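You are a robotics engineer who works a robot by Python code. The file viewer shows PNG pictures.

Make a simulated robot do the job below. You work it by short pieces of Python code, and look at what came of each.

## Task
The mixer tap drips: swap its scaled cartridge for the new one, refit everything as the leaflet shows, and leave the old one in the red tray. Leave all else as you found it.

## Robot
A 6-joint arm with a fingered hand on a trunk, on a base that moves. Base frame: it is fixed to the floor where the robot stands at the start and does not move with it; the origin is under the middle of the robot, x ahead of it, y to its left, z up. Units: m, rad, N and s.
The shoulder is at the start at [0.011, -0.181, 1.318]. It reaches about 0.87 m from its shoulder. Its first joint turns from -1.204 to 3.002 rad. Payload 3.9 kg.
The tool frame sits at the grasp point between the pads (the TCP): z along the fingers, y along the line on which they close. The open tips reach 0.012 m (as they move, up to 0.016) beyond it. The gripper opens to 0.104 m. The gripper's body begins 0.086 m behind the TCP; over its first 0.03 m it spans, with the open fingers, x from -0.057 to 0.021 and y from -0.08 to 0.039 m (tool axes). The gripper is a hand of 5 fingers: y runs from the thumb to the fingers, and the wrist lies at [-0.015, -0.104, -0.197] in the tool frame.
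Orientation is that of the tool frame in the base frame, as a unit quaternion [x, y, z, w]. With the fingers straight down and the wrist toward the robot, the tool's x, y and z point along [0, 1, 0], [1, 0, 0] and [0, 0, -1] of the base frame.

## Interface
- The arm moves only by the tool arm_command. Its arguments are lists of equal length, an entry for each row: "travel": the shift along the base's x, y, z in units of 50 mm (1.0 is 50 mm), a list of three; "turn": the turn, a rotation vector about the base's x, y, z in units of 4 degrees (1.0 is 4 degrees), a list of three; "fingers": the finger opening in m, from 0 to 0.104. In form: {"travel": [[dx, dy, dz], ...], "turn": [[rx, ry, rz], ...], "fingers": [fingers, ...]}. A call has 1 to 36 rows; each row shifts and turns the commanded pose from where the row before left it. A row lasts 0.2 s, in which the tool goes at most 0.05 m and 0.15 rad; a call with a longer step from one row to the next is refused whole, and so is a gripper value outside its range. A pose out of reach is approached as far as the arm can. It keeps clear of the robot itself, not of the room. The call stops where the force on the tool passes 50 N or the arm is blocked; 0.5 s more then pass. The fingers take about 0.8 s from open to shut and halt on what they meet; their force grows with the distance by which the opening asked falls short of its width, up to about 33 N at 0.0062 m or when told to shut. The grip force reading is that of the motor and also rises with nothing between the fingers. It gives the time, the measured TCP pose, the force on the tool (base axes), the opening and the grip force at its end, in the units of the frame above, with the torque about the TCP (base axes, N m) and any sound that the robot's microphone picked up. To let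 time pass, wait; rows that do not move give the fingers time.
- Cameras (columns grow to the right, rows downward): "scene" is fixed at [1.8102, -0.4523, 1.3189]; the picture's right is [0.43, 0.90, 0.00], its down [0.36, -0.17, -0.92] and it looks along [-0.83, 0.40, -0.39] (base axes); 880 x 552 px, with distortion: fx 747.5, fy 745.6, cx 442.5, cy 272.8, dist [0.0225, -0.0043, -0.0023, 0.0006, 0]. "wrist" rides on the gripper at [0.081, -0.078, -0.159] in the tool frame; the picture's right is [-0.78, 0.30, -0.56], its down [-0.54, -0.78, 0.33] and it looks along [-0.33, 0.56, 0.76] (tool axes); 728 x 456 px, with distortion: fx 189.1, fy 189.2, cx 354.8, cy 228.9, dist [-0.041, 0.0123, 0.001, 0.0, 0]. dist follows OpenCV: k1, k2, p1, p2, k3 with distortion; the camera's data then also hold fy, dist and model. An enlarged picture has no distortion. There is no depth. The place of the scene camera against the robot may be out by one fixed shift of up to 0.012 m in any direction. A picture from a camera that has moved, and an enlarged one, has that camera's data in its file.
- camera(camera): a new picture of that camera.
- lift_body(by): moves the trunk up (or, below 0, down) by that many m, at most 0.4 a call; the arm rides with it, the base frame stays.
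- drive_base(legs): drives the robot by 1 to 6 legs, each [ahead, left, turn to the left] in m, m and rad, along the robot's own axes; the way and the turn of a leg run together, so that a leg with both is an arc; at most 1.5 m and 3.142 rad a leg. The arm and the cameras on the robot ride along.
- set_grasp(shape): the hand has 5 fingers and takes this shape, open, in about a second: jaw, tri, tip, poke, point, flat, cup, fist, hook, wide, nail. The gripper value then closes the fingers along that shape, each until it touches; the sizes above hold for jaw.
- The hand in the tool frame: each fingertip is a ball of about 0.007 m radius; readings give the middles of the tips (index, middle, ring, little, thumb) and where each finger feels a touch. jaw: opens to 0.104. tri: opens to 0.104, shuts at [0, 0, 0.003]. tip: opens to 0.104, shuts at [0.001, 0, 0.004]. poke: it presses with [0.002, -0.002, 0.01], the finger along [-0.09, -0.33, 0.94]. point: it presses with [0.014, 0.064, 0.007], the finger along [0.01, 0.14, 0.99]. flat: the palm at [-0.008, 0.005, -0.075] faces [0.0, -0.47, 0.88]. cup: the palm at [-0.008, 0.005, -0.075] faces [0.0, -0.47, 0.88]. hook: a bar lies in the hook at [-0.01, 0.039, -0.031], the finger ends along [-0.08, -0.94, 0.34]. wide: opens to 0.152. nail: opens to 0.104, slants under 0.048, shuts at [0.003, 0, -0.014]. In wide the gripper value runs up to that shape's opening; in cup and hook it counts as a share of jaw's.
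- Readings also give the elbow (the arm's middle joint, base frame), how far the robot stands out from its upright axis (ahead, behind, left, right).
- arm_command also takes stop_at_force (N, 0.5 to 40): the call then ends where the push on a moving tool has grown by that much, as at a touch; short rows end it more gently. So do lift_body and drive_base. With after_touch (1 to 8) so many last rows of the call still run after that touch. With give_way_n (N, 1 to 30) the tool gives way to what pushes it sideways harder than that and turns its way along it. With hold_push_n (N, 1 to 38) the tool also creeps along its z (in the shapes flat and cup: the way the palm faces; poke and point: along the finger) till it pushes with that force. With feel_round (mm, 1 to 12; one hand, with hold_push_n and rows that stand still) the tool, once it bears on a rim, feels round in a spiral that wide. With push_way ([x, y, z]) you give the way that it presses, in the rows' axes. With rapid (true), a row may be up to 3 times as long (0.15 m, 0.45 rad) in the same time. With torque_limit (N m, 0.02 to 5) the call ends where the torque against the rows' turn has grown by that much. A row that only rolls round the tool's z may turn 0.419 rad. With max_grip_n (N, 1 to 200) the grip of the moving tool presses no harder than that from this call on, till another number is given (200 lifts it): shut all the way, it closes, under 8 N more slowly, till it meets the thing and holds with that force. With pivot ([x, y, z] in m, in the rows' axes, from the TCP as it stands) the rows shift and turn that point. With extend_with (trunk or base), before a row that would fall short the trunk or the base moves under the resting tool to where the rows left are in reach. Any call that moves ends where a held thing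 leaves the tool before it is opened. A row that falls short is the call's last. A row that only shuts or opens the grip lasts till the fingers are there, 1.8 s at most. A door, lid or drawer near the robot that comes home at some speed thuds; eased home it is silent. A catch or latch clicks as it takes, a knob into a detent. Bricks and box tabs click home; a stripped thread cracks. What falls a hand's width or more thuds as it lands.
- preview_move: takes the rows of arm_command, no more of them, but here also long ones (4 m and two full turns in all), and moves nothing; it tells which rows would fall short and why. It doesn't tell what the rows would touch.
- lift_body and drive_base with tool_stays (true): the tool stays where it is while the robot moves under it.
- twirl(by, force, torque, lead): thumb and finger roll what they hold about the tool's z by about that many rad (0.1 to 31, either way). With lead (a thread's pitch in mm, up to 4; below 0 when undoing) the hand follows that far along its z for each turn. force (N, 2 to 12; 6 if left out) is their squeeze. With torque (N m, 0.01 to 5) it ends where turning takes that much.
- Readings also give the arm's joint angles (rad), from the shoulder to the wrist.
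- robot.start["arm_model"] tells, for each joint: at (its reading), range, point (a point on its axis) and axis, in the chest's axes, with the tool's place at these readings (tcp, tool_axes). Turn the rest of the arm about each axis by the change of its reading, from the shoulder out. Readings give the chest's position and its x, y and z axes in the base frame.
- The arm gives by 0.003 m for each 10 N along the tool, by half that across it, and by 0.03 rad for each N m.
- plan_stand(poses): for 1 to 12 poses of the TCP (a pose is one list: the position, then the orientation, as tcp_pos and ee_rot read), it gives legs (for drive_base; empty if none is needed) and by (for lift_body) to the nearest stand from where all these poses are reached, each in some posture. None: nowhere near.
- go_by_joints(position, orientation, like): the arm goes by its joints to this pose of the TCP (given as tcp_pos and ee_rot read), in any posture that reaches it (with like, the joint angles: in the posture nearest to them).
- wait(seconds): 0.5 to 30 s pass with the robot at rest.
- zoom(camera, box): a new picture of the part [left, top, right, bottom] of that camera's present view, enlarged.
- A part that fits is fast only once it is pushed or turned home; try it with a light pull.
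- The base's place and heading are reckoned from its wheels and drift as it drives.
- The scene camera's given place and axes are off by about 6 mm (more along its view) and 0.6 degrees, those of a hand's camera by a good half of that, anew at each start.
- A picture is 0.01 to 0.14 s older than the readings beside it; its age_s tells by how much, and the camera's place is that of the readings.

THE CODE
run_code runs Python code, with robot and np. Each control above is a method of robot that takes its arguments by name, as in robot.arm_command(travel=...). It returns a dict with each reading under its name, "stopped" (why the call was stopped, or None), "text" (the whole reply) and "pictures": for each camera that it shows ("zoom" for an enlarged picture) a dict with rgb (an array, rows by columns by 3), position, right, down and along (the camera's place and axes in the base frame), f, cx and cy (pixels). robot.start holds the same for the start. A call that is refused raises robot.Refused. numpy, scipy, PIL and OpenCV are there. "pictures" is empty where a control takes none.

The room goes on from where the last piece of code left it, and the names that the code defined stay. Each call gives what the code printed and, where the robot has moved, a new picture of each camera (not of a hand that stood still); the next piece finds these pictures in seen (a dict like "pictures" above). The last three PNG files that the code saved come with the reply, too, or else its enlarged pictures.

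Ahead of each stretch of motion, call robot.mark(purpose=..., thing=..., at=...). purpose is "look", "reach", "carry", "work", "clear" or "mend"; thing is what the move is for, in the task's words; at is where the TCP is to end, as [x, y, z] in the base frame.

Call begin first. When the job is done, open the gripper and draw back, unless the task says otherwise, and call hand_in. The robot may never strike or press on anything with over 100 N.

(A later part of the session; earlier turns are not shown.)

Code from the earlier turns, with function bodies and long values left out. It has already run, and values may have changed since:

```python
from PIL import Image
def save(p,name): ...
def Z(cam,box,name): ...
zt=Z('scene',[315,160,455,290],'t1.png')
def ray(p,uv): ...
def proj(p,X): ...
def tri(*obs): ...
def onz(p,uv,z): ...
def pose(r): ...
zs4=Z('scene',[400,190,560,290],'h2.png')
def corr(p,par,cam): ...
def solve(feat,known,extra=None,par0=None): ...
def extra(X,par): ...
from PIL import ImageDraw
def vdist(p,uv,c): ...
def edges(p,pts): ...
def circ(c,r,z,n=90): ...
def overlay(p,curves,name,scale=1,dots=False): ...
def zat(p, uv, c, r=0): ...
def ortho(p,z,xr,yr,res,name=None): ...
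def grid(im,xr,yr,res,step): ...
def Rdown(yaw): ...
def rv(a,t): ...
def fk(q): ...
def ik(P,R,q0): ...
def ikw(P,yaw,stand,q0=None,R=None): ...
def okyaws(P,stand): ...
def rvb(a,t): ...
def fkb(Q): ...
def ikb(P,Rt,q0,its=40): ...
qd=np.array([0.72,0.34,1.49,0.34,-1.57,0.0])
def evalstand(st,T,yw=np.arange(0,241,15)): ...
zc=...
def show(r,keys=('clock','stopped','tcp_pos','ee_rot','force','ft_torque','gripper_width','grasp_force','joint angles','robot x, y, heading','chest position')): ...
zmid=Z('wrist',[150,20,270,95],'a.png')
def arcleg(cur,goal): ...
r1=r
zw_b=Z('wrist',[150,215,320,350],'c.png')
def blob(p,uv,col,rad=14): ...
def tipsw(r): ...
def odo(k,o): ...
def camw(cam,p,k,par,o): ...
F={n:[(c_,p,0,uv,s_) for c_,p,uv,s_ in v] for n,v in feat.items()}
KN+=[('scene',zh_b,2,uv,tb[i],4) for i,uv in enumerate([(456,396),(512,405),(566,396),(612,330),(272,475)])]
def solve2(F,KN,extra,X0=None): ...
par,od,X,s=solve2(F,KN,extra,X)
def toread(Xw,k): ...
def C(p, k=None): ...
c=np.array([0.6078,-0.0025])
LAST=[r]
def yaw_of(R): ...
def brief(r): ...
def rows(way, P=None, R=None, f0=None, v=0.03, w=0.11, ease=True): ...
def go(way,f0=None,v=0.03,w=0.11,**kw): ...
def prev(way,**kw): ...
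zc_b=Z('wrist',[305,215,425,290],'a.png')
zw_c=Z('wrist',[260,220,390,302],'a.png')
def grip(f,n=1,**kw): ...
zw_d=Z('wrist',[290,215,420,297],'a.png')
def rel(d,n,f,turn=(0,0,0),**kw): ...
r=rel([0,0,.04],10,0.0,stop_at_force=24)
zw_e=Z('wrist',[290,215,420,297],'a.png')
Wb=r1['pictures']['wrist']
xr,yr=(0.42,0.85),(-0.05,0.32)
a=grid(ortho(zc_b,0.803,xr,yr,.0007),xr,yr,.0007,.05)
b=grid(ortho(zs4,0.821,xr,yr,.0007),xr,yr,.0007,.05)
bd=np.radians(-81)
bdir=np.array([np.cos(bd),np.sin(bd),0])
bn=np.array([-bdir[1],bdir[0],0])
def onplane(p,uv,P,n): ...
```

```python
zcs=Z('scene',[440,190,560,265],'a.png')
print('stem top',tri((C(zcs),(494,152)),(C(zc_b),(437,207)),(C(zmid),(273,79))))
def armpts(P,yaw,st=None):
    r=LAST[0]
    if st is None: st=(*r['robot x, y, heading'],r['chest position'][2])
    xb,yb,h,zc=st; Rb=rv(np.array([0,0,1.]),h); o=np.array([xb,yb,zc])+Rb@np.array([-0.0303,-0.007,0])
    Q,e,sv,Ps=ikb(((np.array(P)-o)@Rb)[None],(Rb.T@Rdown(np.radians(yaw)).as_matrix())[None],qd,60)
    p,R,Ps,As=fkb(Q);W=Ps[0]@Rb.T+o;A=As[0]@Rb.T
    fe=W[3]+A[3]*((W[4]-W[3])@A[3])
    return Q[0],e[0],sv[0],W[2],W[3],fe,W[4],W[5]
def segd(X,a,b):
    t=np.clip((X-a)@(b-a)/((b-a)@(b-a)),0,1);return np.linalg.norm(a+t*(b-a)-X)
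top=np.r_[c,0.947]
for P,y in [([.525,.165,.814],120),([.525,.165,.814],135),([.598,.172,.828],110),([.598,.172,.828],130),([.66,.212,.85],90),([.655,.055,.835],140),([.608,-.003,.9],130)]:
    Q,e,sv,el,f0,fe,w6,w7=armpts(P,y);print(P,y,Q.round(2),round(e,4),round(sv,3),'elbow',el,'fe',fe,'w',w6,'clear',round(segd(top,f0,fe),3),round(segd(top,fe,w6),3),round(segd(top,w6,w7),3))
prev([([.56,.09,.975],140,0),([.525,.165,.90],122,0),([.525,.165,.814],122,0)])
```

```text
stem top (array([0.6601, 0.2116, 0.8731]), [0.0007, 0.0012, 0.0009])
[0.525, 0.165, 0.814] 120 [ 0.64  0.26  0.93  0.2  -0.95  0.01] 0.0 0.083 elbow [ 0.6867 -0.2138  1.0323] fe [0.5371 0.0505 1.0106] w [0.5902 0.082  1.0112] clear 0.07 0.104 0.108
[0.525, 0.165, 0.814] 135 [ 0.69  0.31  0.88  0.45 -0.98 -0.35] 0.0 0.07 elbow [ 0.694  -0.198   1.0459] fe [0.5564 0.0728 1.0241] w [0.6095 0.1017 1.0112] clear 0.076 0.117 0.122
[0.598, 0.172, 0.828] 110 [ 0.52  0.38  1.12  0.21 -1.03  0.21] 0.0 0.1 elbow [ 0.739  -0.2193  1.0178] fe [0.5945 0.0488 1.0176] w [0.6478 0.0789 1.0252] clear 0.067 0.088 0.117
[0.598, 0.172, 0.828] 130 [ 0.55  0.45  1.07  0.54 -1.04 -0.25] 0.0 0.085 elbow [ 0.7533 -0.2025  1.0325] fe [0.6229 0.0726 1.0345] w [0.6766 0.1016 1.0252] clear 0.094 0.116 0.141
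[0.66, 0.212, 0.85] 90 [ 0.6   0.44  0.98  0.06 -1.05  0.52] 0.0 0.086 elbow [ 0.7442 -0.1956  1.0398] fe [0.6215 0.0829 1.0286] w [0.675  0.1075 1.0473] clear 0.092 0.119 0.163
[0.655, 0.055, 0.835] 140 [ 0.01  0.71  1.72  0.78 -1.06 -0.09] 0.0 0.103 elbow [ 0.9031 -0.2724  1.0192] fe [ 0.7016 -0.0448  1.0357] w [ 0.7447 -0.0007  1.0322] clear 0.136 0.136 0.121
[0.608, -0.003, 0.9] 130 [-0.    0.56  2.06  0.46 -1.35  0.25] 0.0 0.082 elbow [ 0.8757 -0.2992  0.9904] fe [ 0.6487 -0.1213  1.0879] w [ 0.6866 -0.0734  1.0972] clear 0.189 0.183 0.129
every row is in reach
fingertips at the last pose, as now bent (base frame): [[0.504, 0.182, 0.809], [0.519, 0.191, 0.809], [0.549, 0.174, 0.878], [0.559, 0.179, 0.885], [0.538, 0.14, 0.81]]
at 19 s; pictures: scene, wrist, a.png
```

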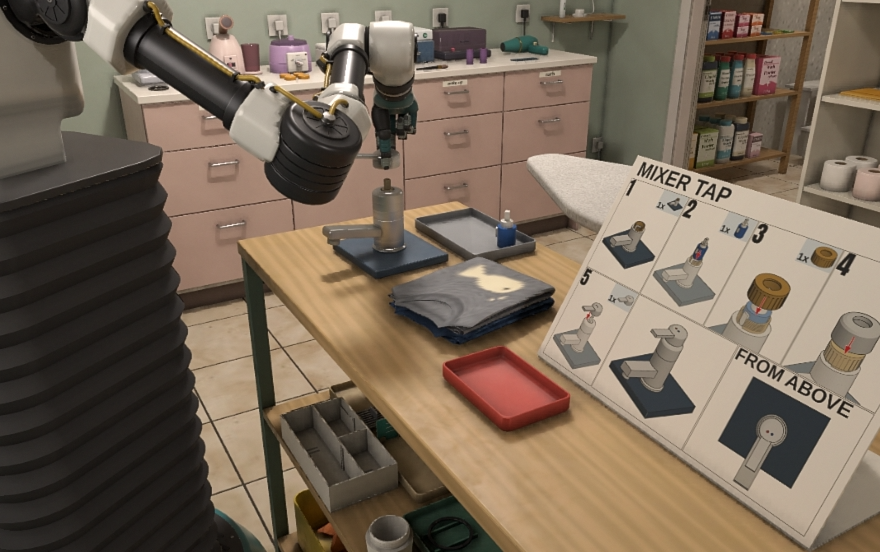

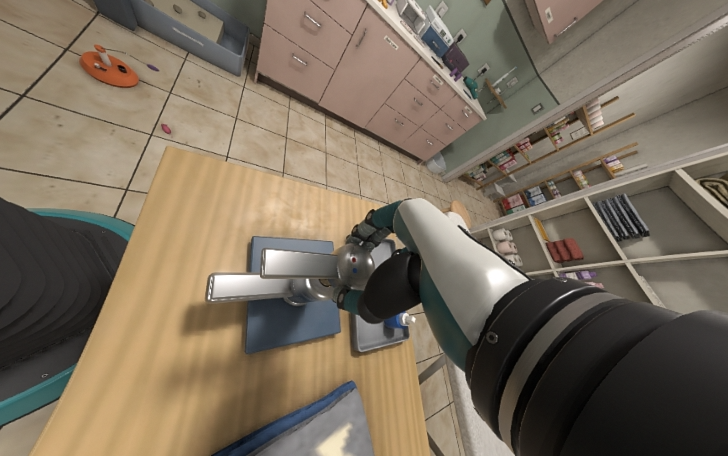

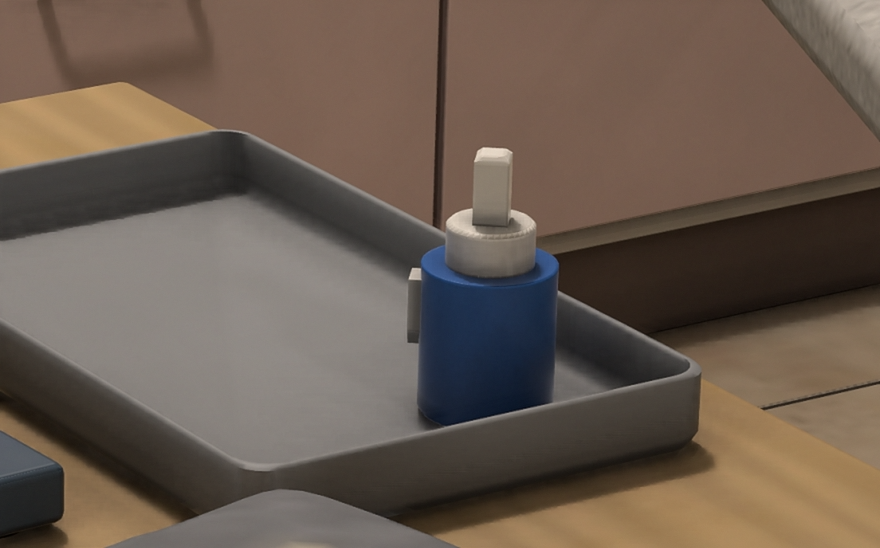

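```python
LEV=np.array([.525,.165])
robot.mark(purpose='carry',thing='lever of the mixer tap',at=[*LEV,0.815])
r=go([([.575,.065,.982],148,0),([.54,.135,.94],135,0),([*LEV,.88],130,0),([*LEV,.83],130,0,.017)],v=.028)
r=rel([0,0,-.022],8,0.0,stop_at_force=4)
print(r['fingertips'])
za=Z('scene',[400,170,540,260],'b.png')
```

```text
t 22.8 stop None P [0.5256 0.1645 0.8296] yaw 130.0 tilt [ 0.011 -0.   ] F [0.4, 0.0, 0.3] T [0.0, 0.02, -0.02] w 0.0349 g 27.9 q [0.644, 0.305, 0.0, 1.047, 0.353, -1.058, -0.19] chest z 1.2673
    touch: [[0.0072, 0.0217, 0.0048], [-0.0075, 0.0231, 0.0044], -, -, [-0.0006, -0.024, 0.0035]]
    joints allow a turn about the tool's z of: [1.396, -0.524]
t 24.8 stop stopped in row 7: the force on the tool changed by as much as was asked; the commanded pose now lies on the row's line, as far along as the tool got P [0.5242 0.1651 0.8177] yaw 130.1 tilt [ 0.007 -0.002] F [-0.8, 0.2, 2.1] T [-0.01, 0.01, -0.03] w 0.0349 g 28.5 q [0.651, 0.3, 0.0, 0.998, 0.356, -1.018, -0.206] chest z 1.2673
    touch: [[0.0066, 0.0215, 0.0034], [-0.0069, 0.023, 0.0049], -, -, [-0.0018, -0.024, 0.0031]]
    joints allow a turn about the tool's z of: [1.396, -0.524]
    stopped in row 7: the force on the tool changed by as much as was asked; the commanded pose now lies on the row's line, as far along as the tool got
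[[0.0083, 0.0258, 0.0045], [-0.0089, 0.027, 0.004], [-0.0254, -0.0042, -0.0655], [-0.0368, -0.0062, -0.0704], [-0.0011, -0.0282, 0.0029]]
at 25 s; pictures: scene, wrist, b.png
```

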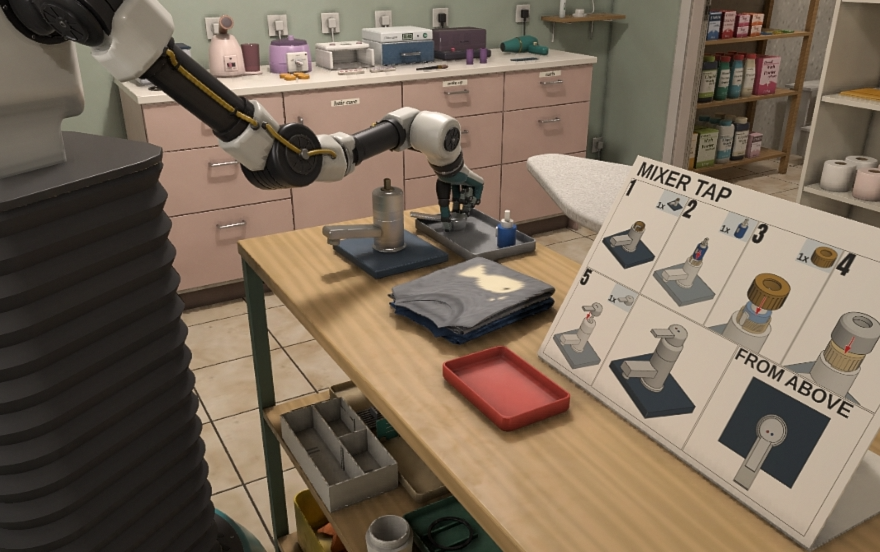

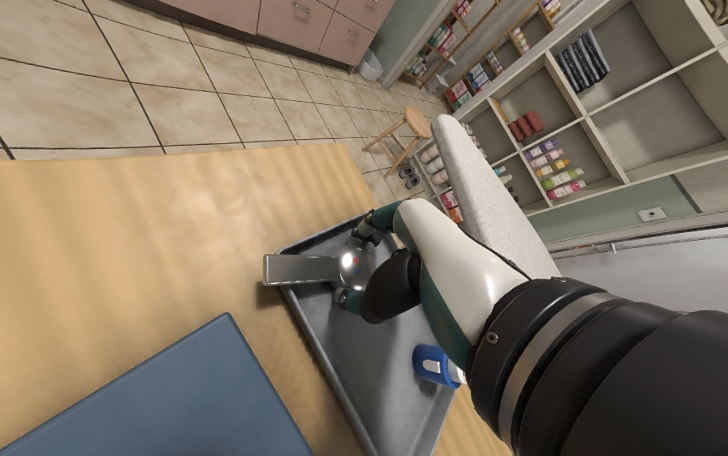

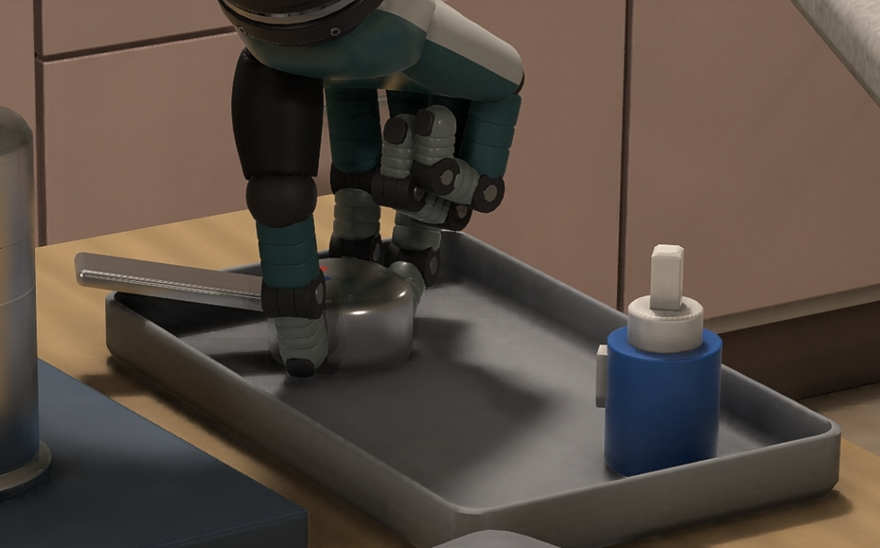

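```python
G_lever_set=LAST[0]; zw_f=Z('wrist',[290,215,420,297],'a.png')
robot.mark(purpose='clear',thing='lever of the mixer tap',at=[*LEV,0.88])
P,R=pose(LAST[0])
r=robot.arm_command(travel=[[0,0,0],[0,0,0],[0,0,.2],[0,0,.45],[0,0,.55]],turn=[[0,0,0]]*5,fingers=[.055,.064,.064,.064,.064]); brief(r)
robot.mark(purpose='reach',thing='dome cover of the tap',at=[*c,0.913])
r=go([([.54,.135,.935],130,.07),([.57,.075,.972],130,.074),([.598,.018,.975],130,.074,.025),([*c,.955],130,.074,.015)],v=.03)
zw_g=Z('wrist',[280,220,410,302],'a.png')
overlay(zw_g,[circ(c,.0277,.9238),circ(c,.0277,.8952),np.array([[*c,.947]])],'a.png',1.5)
zl=Z('scene',[400,170,540,260],'b.png')
```

```text
t 27.1 stop None P [0.5251 0.1638 0.8785] yaw 130.1 tilt [ 0.009 -0.001] F [-0.9, -0.4, 0.3] T [0.01, 0.0, 0.0] w 0.0642 g 0.0 q [0.651, 0.328, 0.0, 1.185, 0.354, -1.196, -0.148] chest z 1.2673
    joints allow a turn about the tool's z of: [1.571, -0.698]
t 30.7 stop None P [ 0.6088 -0.0015  0.9526] yaw 129.9 tilt [-0.004  0.001] F [-0.3, -0.7, 0.1] T [0.02, 0.02, -0.01] w 0.0735 g 0.0 q [0.051, 0.698, 0.0, 2.183, 0.562, -1.45, 0.372] chest z 1.2673
    joints allow a turn about the tool's z of: [1.571, -1.571]
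at 31 s; pictures: scene, wrist, a.png, b.png
```

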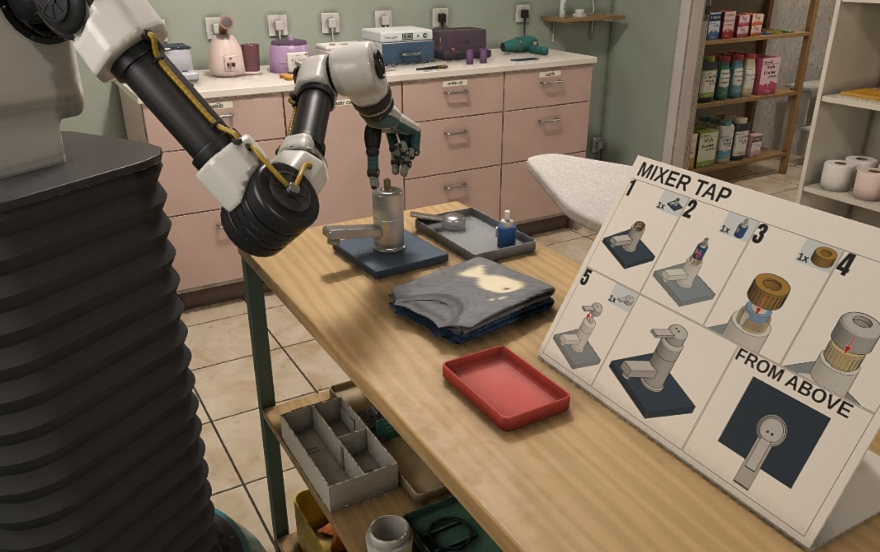

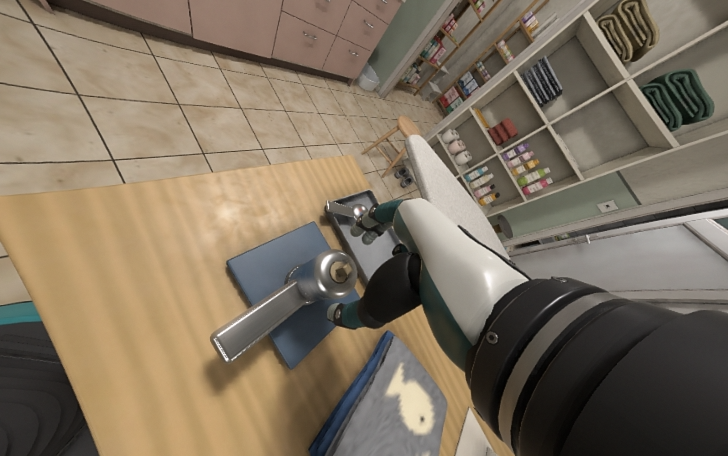

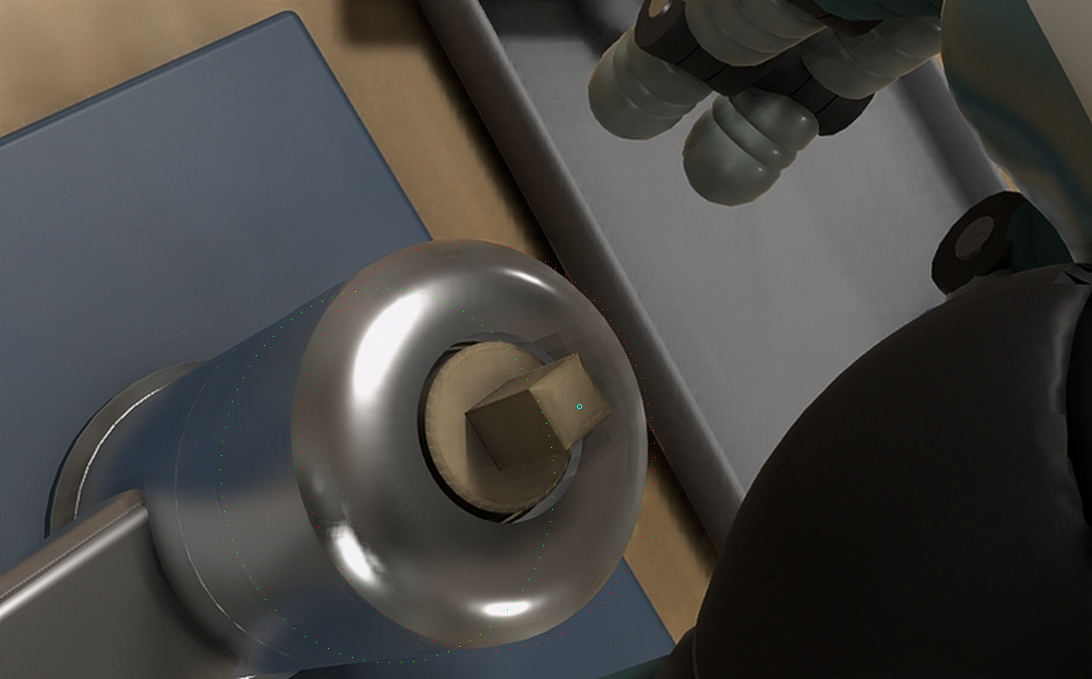

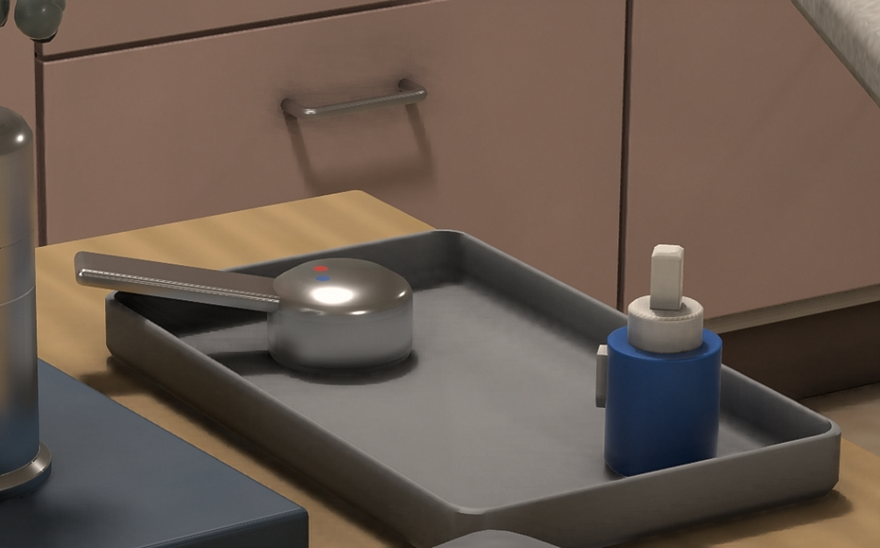

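```python
r=go([([*c,.93],130,.074,.012),([*c,.9145],130,.074,.008),([*c,.9145],130,.064),([*c,.9145],130,0.0)],max_grip_n=25)
print(r['fingertips']); G_dome=r
def touchc(r):
    t=np.array([x for x in r['touch'] if x is not None and not isinstance(x,str)],float)
    if len(t)>=3:
        A=np.c_[2*t[:,:2],np.ones(len(t))];s_=np.linalg.lstsq(A,(t[:,:2]**2).sum(1),rcond=None)[0]
        P,R=pose(r);return s_[:2],np.sqrt(s_[2]+s_[:2]@s_[:2]),P+R.apply([s_[0],s_[1],t[:,2].mean()])
print(r['touch'])
zw_h=Z('wrist',[290,215,420,297],'a.png')
zs_h=Z('scene',[330,160,470,250],'b.png')
```

```text
t 33.2 stop None P [ 0.6075 -0.0016  0.9136] yaw 130.0 tilt [ 0.001 -0.004] F [-1.5, -0.5, -0.1] T [0.06, 0.03, 0.06] w 0.0479 g 24.8 q [0.017, 0.604, 0.0, 2.115, 0.483, -1.395, 0.293] chest z 1.2673
    mean force: [-0.54, 0.16, 0.15]
    touch: [[0.0072, 0.0265, 0.0045], [-0.0077, 0.026, 0.0036], -, -, [-0.0012, -0.0285, 0.0024]]
    joints allow a turn about the tool's z of: [1.745, -1.571]
[[0.008, 0.0299, 0.0039], [-0.0081, 0.0302, 0.0043], [-0.0249, -0.0068, -0.0577], [-0.0365, -0.0082, -0.0637], [-0.0001, -0.0332, 0.0028]]
[[0.0072, 0.0265, 0.0045], [-0.0077, 0.026, 0.0036], None, None, [-0.0012, -0.0285, 0.0024]]
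at 33 s; pictures: scene, wrist, a.png, b.png
```

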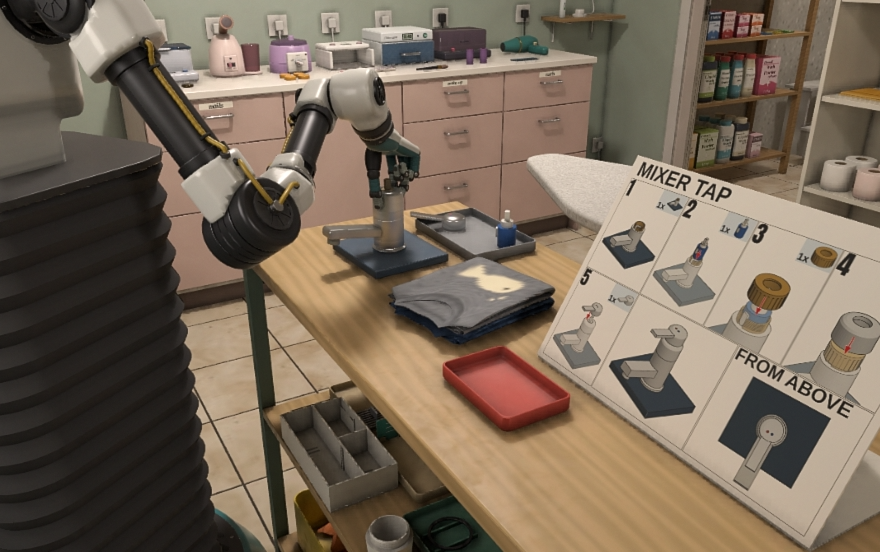

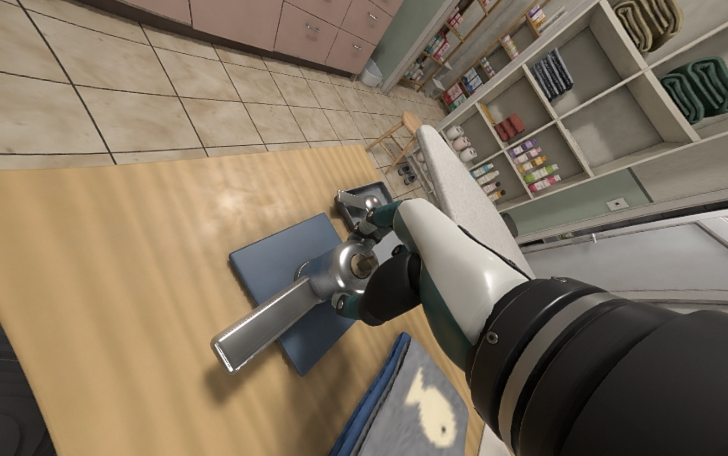

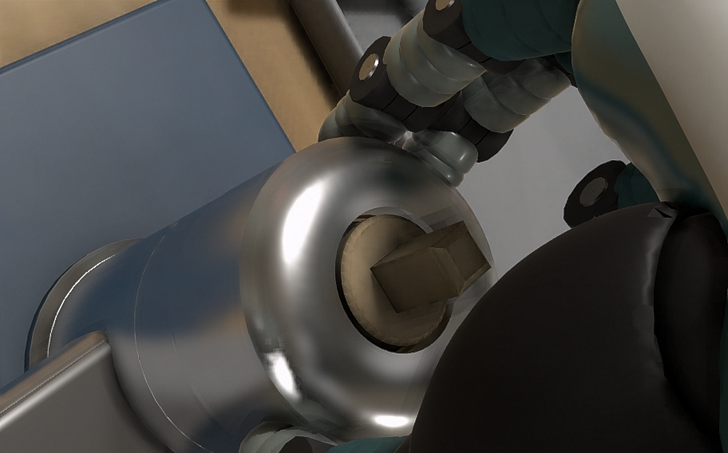

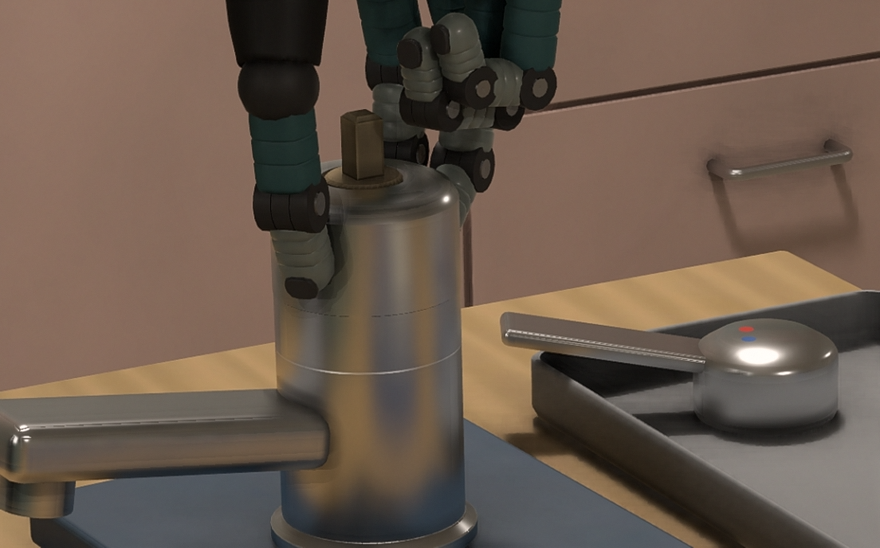

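```python
print(touchc(r))
robot.mark(purpose='work',thing='dome cover of the tap',at=[*c,0.975])
r=rel([0,0,.04],10,0.0,stop_at_force=18)
zs_i=Z('scene',[330,140,470,230],'b.png')
```

```text
(array([ 0.0007, -0.0006]), np.float64(0.027920060684984073), array([ 0.6074, -0.0025,  0.9101]))
t 35.6 stop None P [ 0.6087 -0.0041  0.9546] yaw 130.0 tilt [ 0.003 -0.003] F [-0.3, 0.6, -0.2] T [0.0, 0.04, 0.01] w 0.0422 g 24.9 q [0.063, 0.684, 0.0, 2.187, 0.555, -1.477, 0.365] chest z 1.2673
    touch: [[0.0083, 0.0254, 0.0041], [-0.0082, 0.0259, 0.0042], -, -, [-0.0004, -0.0284, 0.0028]]
    joints allow a turn about the tool's z of: [1.396, -1.571]
    heard: pop
at 36 s; pictures: scene, wrist, b.png
```

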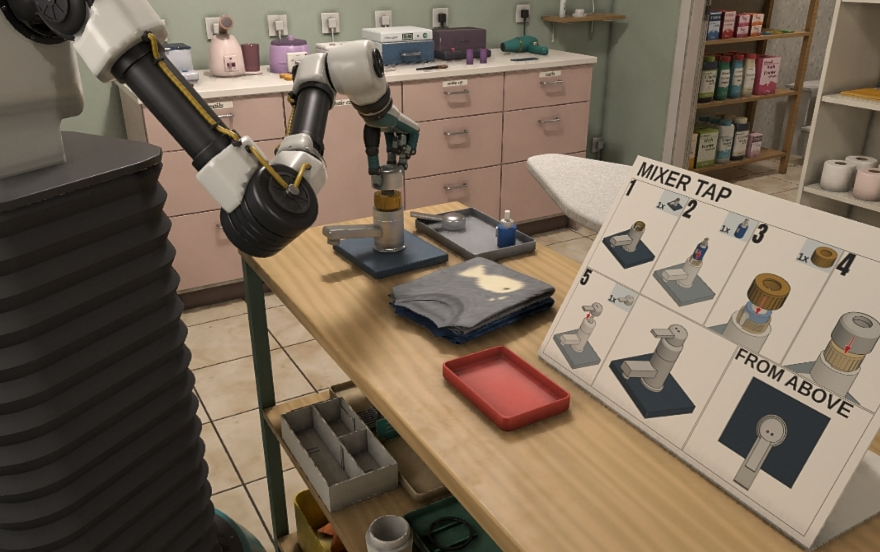

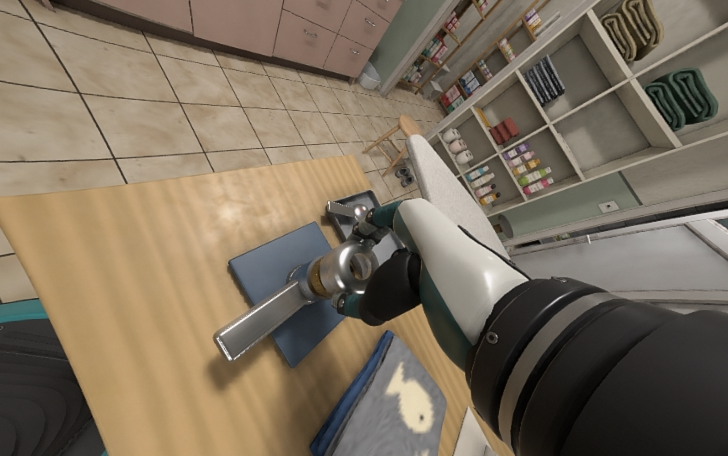

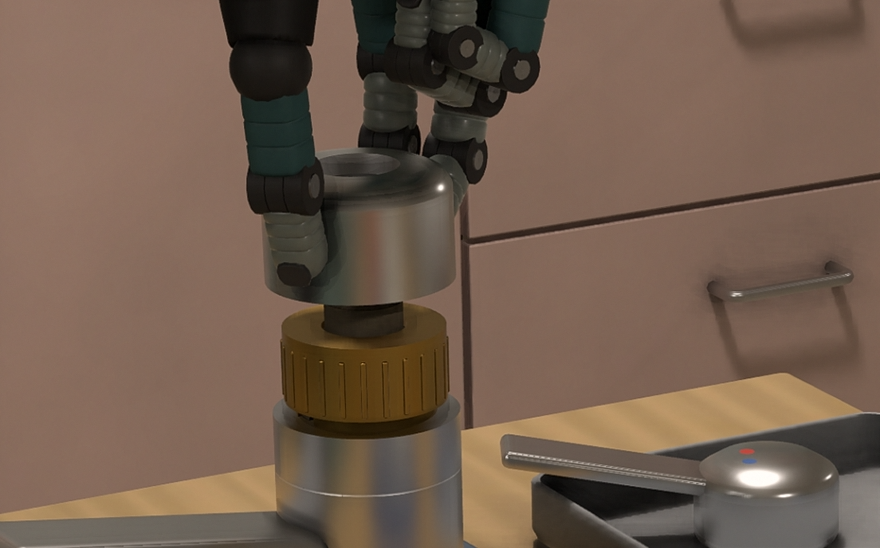

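```python
DOME=np.array([.597,.170])
robot.mark(purpose='carry',thing='dome cover of the tap',at=[*DOME,0.822])
r=go([([.608,-.003,.98],130,0,.013),([.605,.06,.982],125,0),([.599,.14,.94],118,0),([*DOME,.885],115,0),([*DOME,.834],115,0,.017)],v=.028)
r=rel([0,0,-.02],8,0.0,stop_at_force=4)
G_dome_set=r
za=Z('scene',[400,170,540,260],'b.png')
zn=Z('scene',[340,165,440,235],'a.png')
```

```text
t 39.7 stop None P [0.5953 0.1719 0.8341] yaw 115.2 tilt [0.003 0.005] F [0.4, 0.6, 0.9] T [0.02, 0.03, 0.02] w 0.042 g 25.6 q [0.508, 0.405, 0.0, 1.204, 0.281, -1.07, 0.117] chest z 1.2666
    touch: [[0.0066, 0.0256, 0.0039], [-0.0087, 0.0269, 0.0046], -, -, [-0.0006, -0.0274, 0.0028]]
    joints allow a turn about the tool's z of: [1.396, -0.873]
t 41.7 stop stopped in row 7: the force on the tool changed by as much as was asked; the commanded pose now lies on the row's line, as far along as the tool got P [0.5953 0.1724 0.8237] yaw 115.2 tilt [0.003 0.003] F [-0.6, -0.3, 0.3] T [-0.03, 0.0, 0.04] w 0.042 g 24.8 q [0.511, 0.396, 0.0, 1.162, 0.278, -1.035, 0.108] chest z 1.2666
    touch: [[0.0075, 0.0245, 0.0036], [-0.0086, 0.0254, 0.0039], -, -, [-0.0014, -0.0278, 0.003]]
    joints allow a turn about the tool's z of: [1.396, -0.873]
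    stopped in row 7: the force on the tool changed by as much as was asked; the commanded pose now lies on the row's line, as far along as the tool got
at 42 s; pictures: scene, wrist, b.png, a.png
```

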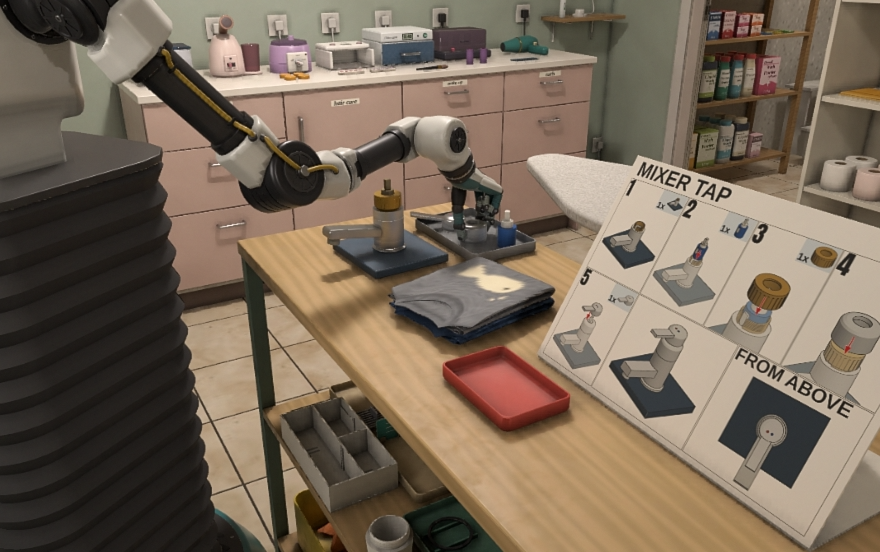

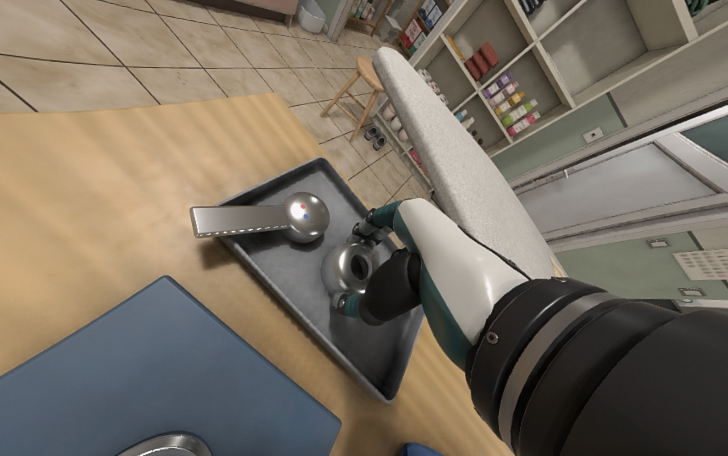

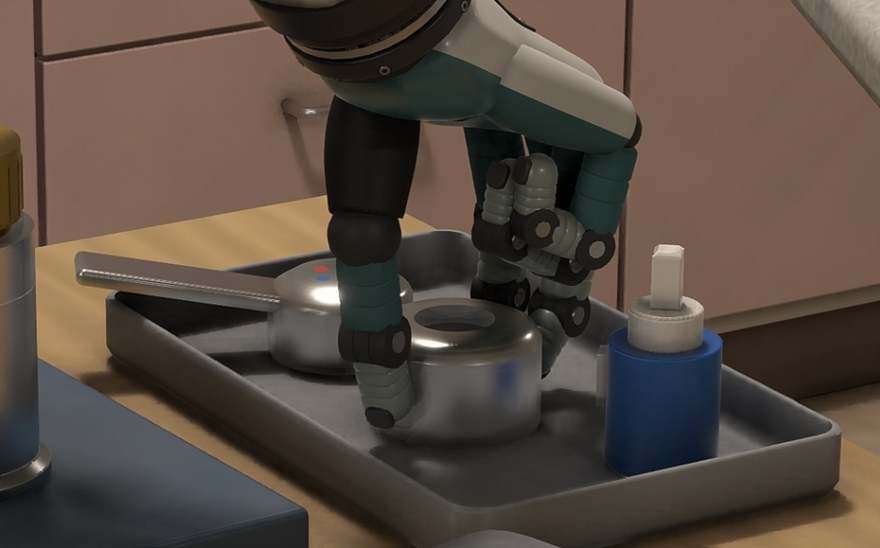

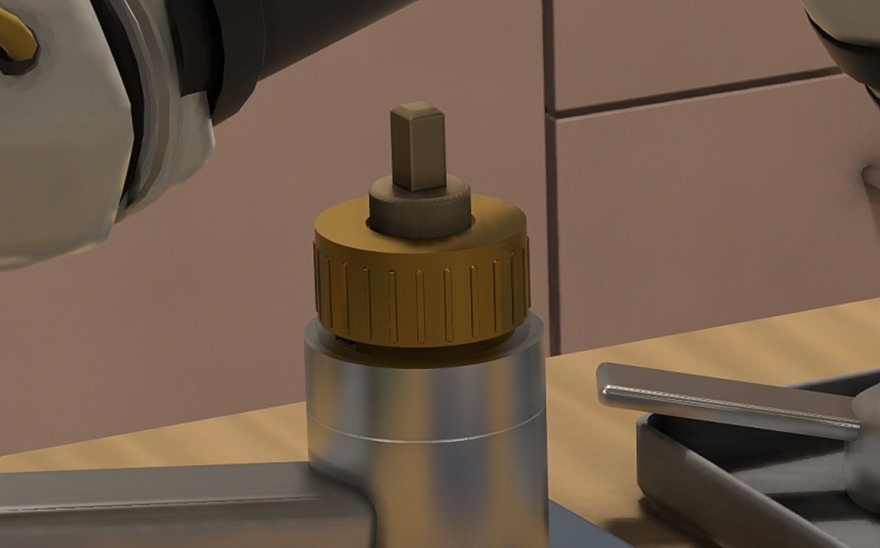

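```python
print('nut edges',[vdist(C(zn),uv,c) for uv in [(314,230),(527,225)]],'collar',[vdist(C(zn),uv,c) for uv in [(369,205),(471,205)]])
for n,uv,rr in [('nut top',(421,253),.0248),('nut bottom',(422,347),.0248),('body top',(424,368),.0277),('collar top',(420,203),.012),('stem top',(417,108),0)]:
    print(n,zat(C(zn),uv,c,rr))
robot.mark(purpose='clear',thing='dome cover of the tap',at=[*DOME,0.885])
r=robot.arm_command(travel=[[0,0,0],[0,0,0],[0,0,.2],[0,0,.45],[0,0,.55]],turn=[[0,0,0]]*5,fingers=[.062,.069,.069,.069,.069]); brief(r)
c=np.array([.6076,-.0025])
way=[([.599,.135,.94],105,.069),([.603,.07,.972],88,.069),([.606,.018,.975],70,.069,.025),([*c,.955],60,.069,.015),([*c,.93],56,.069,.012)]
prev(way+[([*c,.9145],55,.069),([*c,.9145],130,.069),([*c,.9145],210,.069)],w=.5,v=.05)
for y in (55,80,130,180,210):
    Q,e,sv,el,f0,fe,w6,w7=armpts([*c,.9145],y);print(y,Q.round(2),round(e,4),round(sv,3),'elbow',el,'fe',fe)
```

```text
nut edges [np.float64(-0.024323060786660678), np.float64(0.023832572557397975)] collar [np.float64(-0.011718228006381249), np.float64(0.01129128791644344)]
nut top [ 0.6309 -0.0114  0.921 ]
nut bottom [ 0.6308 -0.0119  0.8991]
body top [ 0.6336 -0.0126  0.8951]
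collar top [ 0.619  -0.0069  0.9287]
stem top [ 0.6077 -0.0027  0.9472]
t 44.0 stop None P [0.5947 0.1726 0.8822] yaw 115.2 tilt [0.001 0.004] F [0.3, 0.4, 0.2] T [0.01, -0.01, 0.0] w 0.0685 g 0.0 q [0.525, 0.438, 0.0, 1.321, 0.3, -1.203, 0.141] chest z 1.2666
    joints allow a turn about the tool's z of: [1.571, -1.047]
every row is in reach
fingertips at the last pose, as now bent (base frame): [[0.577, -0.032, 0.91], [0.567, -0.017, 0.91], [0.602, 0.022, 0.969], [0.598, 0.032, 0.976], [0.646, 0.018, 0.911]]
55 [ 0.29  0.04  1.78 -0.59 -1.82  1.07] 0.0 0.132 elbow [ 0.6905 -0.3301  0.9604] fe [ 0.5108 -0.1149  1.0792]
80 [ 0.18  0.14  1.94 -0.34 -1.68  0.75] 0.0 0.11 elbow [ 0.7367 -0.3364  0.9518] fe [ 0.554  -0.1333  1.0863]
130 [ 0.02  0.59  2.09  0.48 -1.39  0.28] 0.0 0.076 elbow [ 0.8785 -0.2909  0.9945] fe [ 0.6494 -0.1214  1.1016]
180 [ 0.16  0.8   1.87  1.24 -1.4  -0.62] 0.0 0.081 elbow [ 0.9001 -0.2333  1.0462] fe [ 0.6835 -0.0378  1.1333]
210 [ 0.38  0.68  1.63  1.35 -1.79 -1.15] 0.0 0.091 elbow [ 0.8403 -0.2071  1.0414] fe [0.6642 0.0183 1.1456]
at 44 s; pictures: scene, wrist
```

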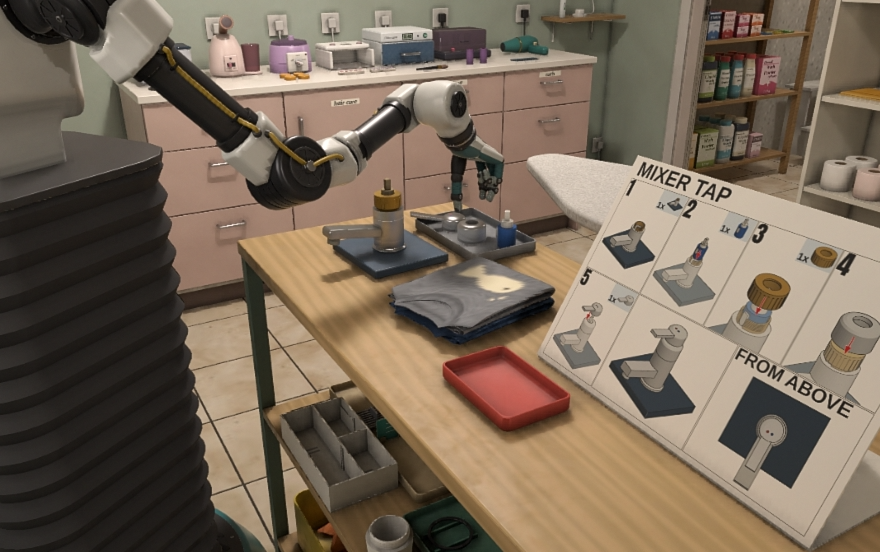

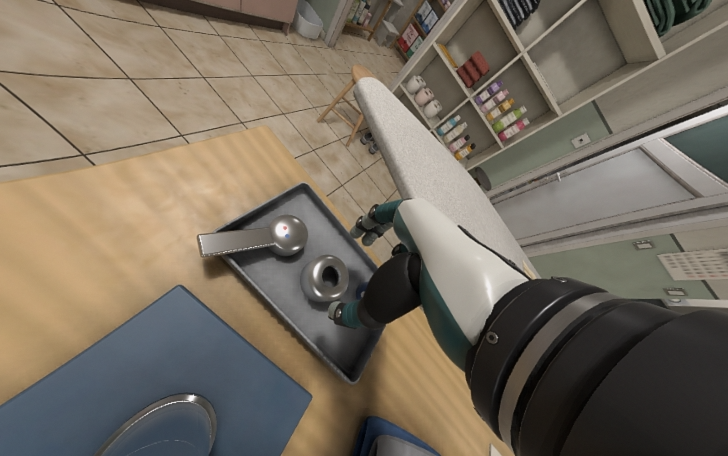

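```python
robot.mark(purpose='reach',thing='cartridge nut',at=[*c,0.914])
r=go([([.599,.135,.94],105,.069),([.603,.07,.972],88,.069),([.606,.018,.975],70,.069,.025),([*c,.955],61,.069,.015),([*c,.935],60,.069,.012)],v=.03)
zw_j=Z('wrist',[280,220,410,302],'a.png')
overlay(zw_j,[circ(c,.0241,.921),circ(c,.0277,.8952),np.array([[*c,.947]])],'a.png',1.5)
```

```text
t 47.0 stop None P [ 0.6084 -0.0034  0.9356] yaw 59.7 tilt [-0.004  0.001] F [-0.3, -0.3, -0.1] T [0.01, -0.01, -0.02] w 0.0685 g 0.1 q [0.304, 0.054, 0.0, 1.881, -0.571, -1.852, 0.956] chest z 1.2682
    joints allow a turn about the tool's z of: [0.349, -2.793]
at 47 s; pictures: scene, wrist, a.png
```

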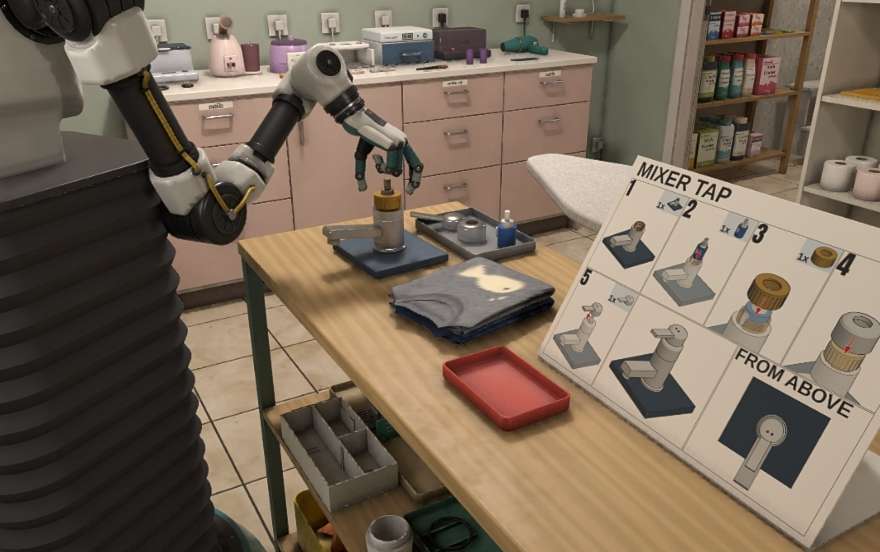

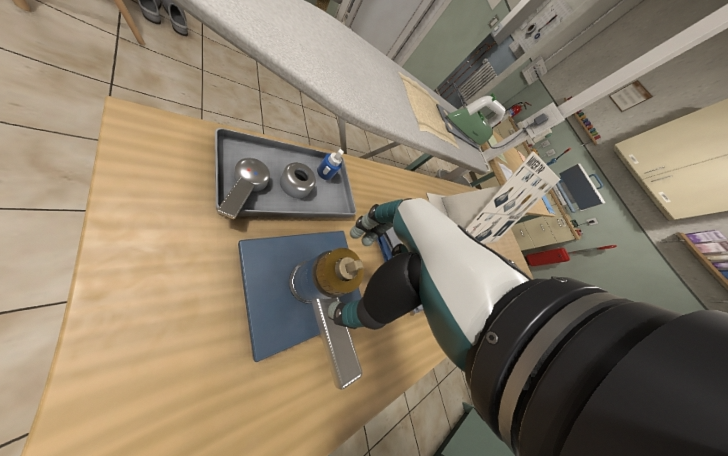

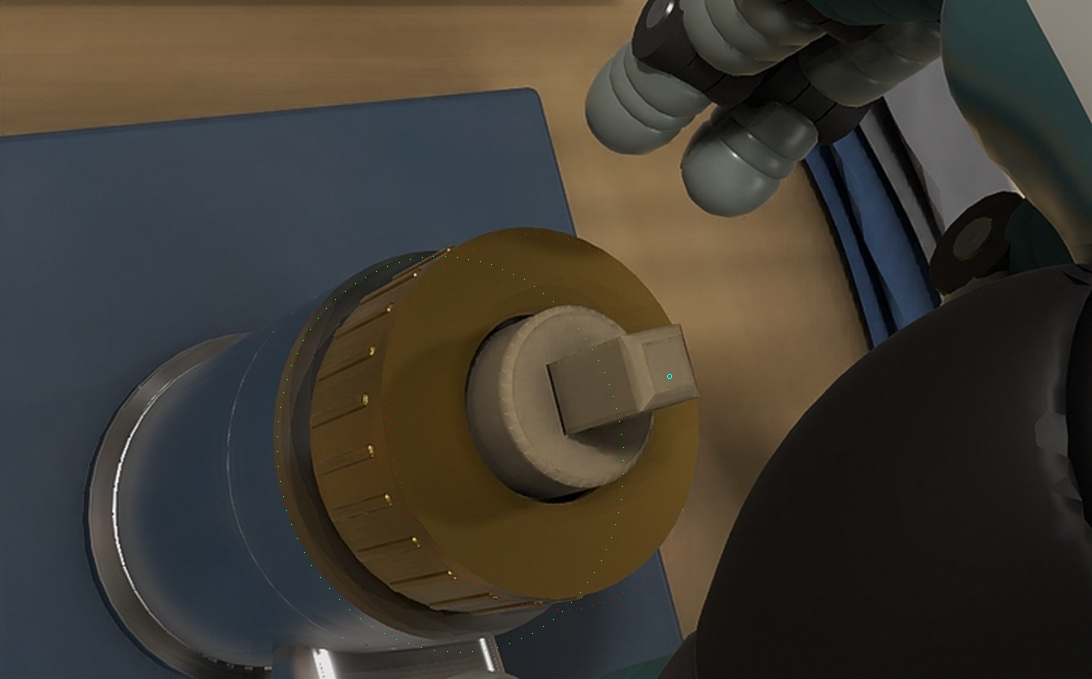

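```python
def crop(p,uv,h=70,s=4):
    im=Image.fromarray(np.asarray(p['rgb']).astype('uint8')).crop((uv[0]-h,uv[1]-h,uv[0]+h,uv[1]+h)).resize((2*h*s,2*h*s),Image.BICUBIC)
    a=np.asarray(im).astype(float);a=(a-a.min())/(a.max()-a.min());im=Image.fromarray((a**.8*255).astype('uint8'))
    d=ImageDraw.Draw(im)
    for k in range(-h,h,10):
        d.text(((k+h)*s,0),str(uv[0]+k),fill='yellow') if k%20==0 else None
        d.text((0,(k+h)*s),str(uv[1]+k),fill='yellow') if k%20==0 else None
        for j in range(-h,h,10): d.point(((k+h+.5)*s,(j+h+.5)*s),fill='cyan')
    return np.asarray(im)
Image.fromarray(np.vstack([np.hstack([crop(zw_g,(370,270),60),crop(zw_j,(420,250),60)]),np.hstack([crop(zw_h,(440,260),60),crop(zn,(420,140),60)])])).save('a.png')
```

```text
at 47 s; pictures: a.png
```

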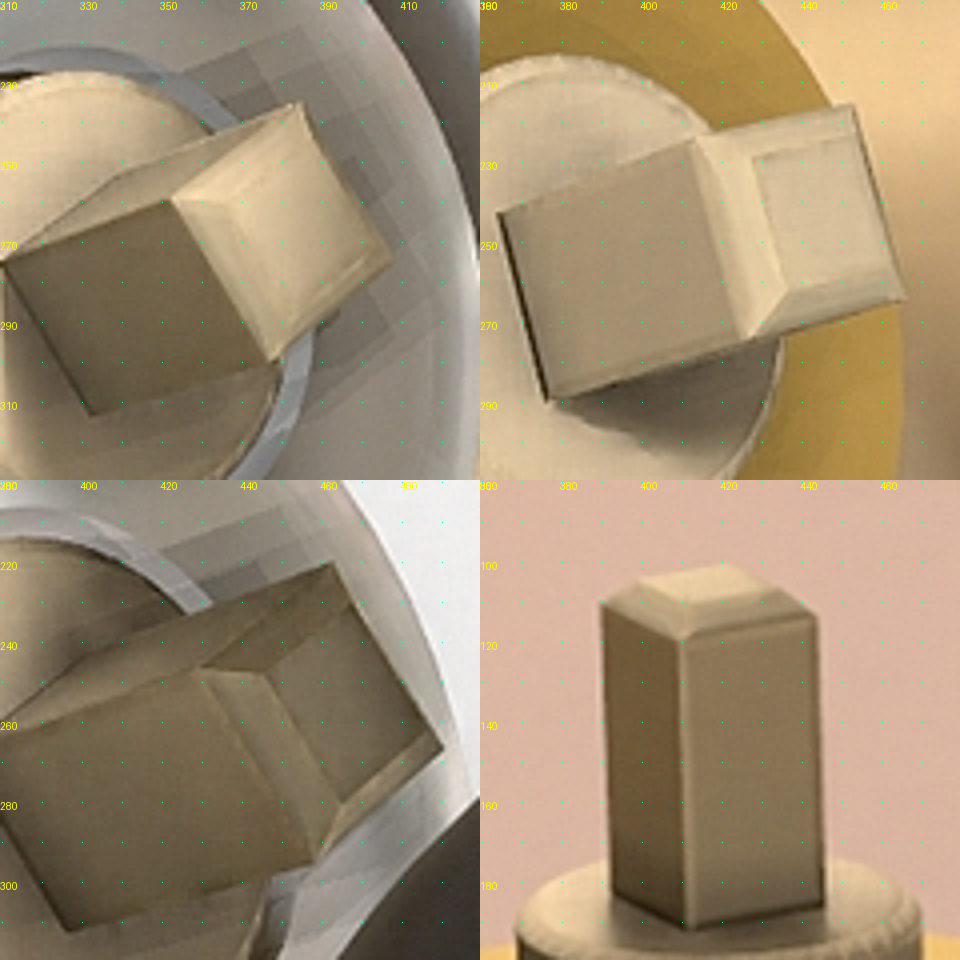

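```python
for p in (zw_c,zw_d,zw_e,zw_f,zw_g,zw_h,zw_j): p['k']=2
F['s--']=[('wrist',zw_g,2,(352.5,258.5),1.5),('wrist',zw_h,2,(428,245.5),1.5),('wrist',zw_j,2,(425,273.5),1.5),('scene',zn,0,(388,110),1.5)]
F['s-+']=[('wrist',zw_g,2,(384,234.5),1.5),('wrist',zw_h,2,(461,219),1.5),('wrist',zw_j,2,(411,221.5),1.5)]
F['s++']=[('wrist',zw_g,2,(406,273),1.5),('wrist',zw_h,2,(489,265),1.5),('wrist',zw_j,2,(451,214),1.5),('scene',zn,0,(442,113),1.5)]
F['s+-']=[('wrist',zw_g,2,(378,299),1.5),('wrist',zw_h,2,(457,293.5),1.5),('wrist',zw_j,2,(464,262),1.5),('scene',zn,0,(409,118),1.5)]
F['red'].append(('wrist',zw_c,2,blob(zw_c,(421,268),'r',18),1.5));F['blue'].append(('wrist',zw_c,2,blob(zw_c,(425,318),'b',18),1.5))
F['p-+']+=[('wrist',zw_c,2,(415.5,117),2),('wrist',zw_g,2,(197,6),2)]
F['p++']+=[('wrist',zw_j,2,(359,58),2)]
par,od,X,s=solve2(F,KN,extra,X)
print(par,od,s.cost);print(s.fun.round(1))
S4=np.array([toread(X[n],2) for n in('s--','s-+','s++','s+-')]);print(S4,S4.mean(0))
print('plate centre',toread((X['p++']+X['p--'])/2,2))
d=(S4[3]+S4[2]-S4[0]-S4[1]);print('stem angle',np.degrees(np.arctan2(d[1],d[0])),np.linalg.norm(d)/2)
d=toread(X['p+-'],2)-toread(X['p--'],2);print('plate angle',np.degrees(np.arctan2(d[1],d[0])))
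c=S4.mean(0)[:2]
overlay(zw_j,[circ(c,.0241,.921),circ(c,.0277,.8952),np.array([[*c,.947]])],'a.png',1.5)
```

```text
[-0.0096 -0.0097 -0.0075 -0.0022  0.0018  0.0032  0.0016 -0.004  -0.
  0.0048  0.      0.0043] {1: array([-0.    , -0.0026, -0.006 ]), 2: array([ 0.0019, -0.0034, -0.0115])} 29.271215942659367
[-1.2 -1.2 -0.9 -0.3  0.2  0.4  0.5 -1.3 -0.   1.2  0.   1.1 -0.  -0.5
 -0.6  0.1 -0.2 -0.4  0.3 -0.2  0.1 -0.   0.1  0.1 -0.1 -1.6 -0.3  0.5
  0.2 -0.1  0.  -0.2 -0.1 -0.1 -0.4 -1.4 -0.5  1.1 -0.5  0.5  0.3 -1.
  0.5  0.4 -0.6 -3.  -0.7  1.1  0.4  0.4  0.3 -0.3 -0.6 -0.4 -0.4 -0.
  0.1  0.6 -0.4 -0.3 -0.5  1.   0.7 -0.2 -0.5  0.2 -0.7 -0.7 -0.5  0.3
 -0.3 -1.  -0.1  0.1 -0.  -0.4 -0.   0.2 -0.3  0.1 -0.   0.  -0.   0.
  0.1 -0.1  0.1  0.2  0.7  0.2 -0.9 -0.5  0.4  0.2  0.4  0.   1.3  0.4
 -0.7 -0.4 -0.1  0.3  2.   0.6 -1.1 -0.7 -0.   0.6  0.3 -0.1  0.7  0.1
 -0.5 -0.8  0.7  0.2 -0.   0.6  1.   1.   0.1 -1.1 -0.1 -1.  -0.4  1.4
 -1.4  0.6 -0.  -0.1 -1.3  0.1 -0.8 -0.1 -0.7 -0.8  0.1  0.9 -0.1 -0.8
 -0.4  0.   0.3 -0.1  0.2  0.   1.  -0.2  0.1]
[[ 0.6041 -0.0068  0.9471]
 [ 0.6029  0.0023  0.9467]
 [ 0.6114  0.0033  0.9471]
 [ 0.6129 -0.0053  0.9472]] [ 0.6078 -0.0016  0.947 ]
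plate centre [ 0.6086 -0.0019  0.8184]
stem angle 8.140653932199884 0.008752291755925814
plate angle 8.64270205560792
at 47 s; pictures: a.png
```

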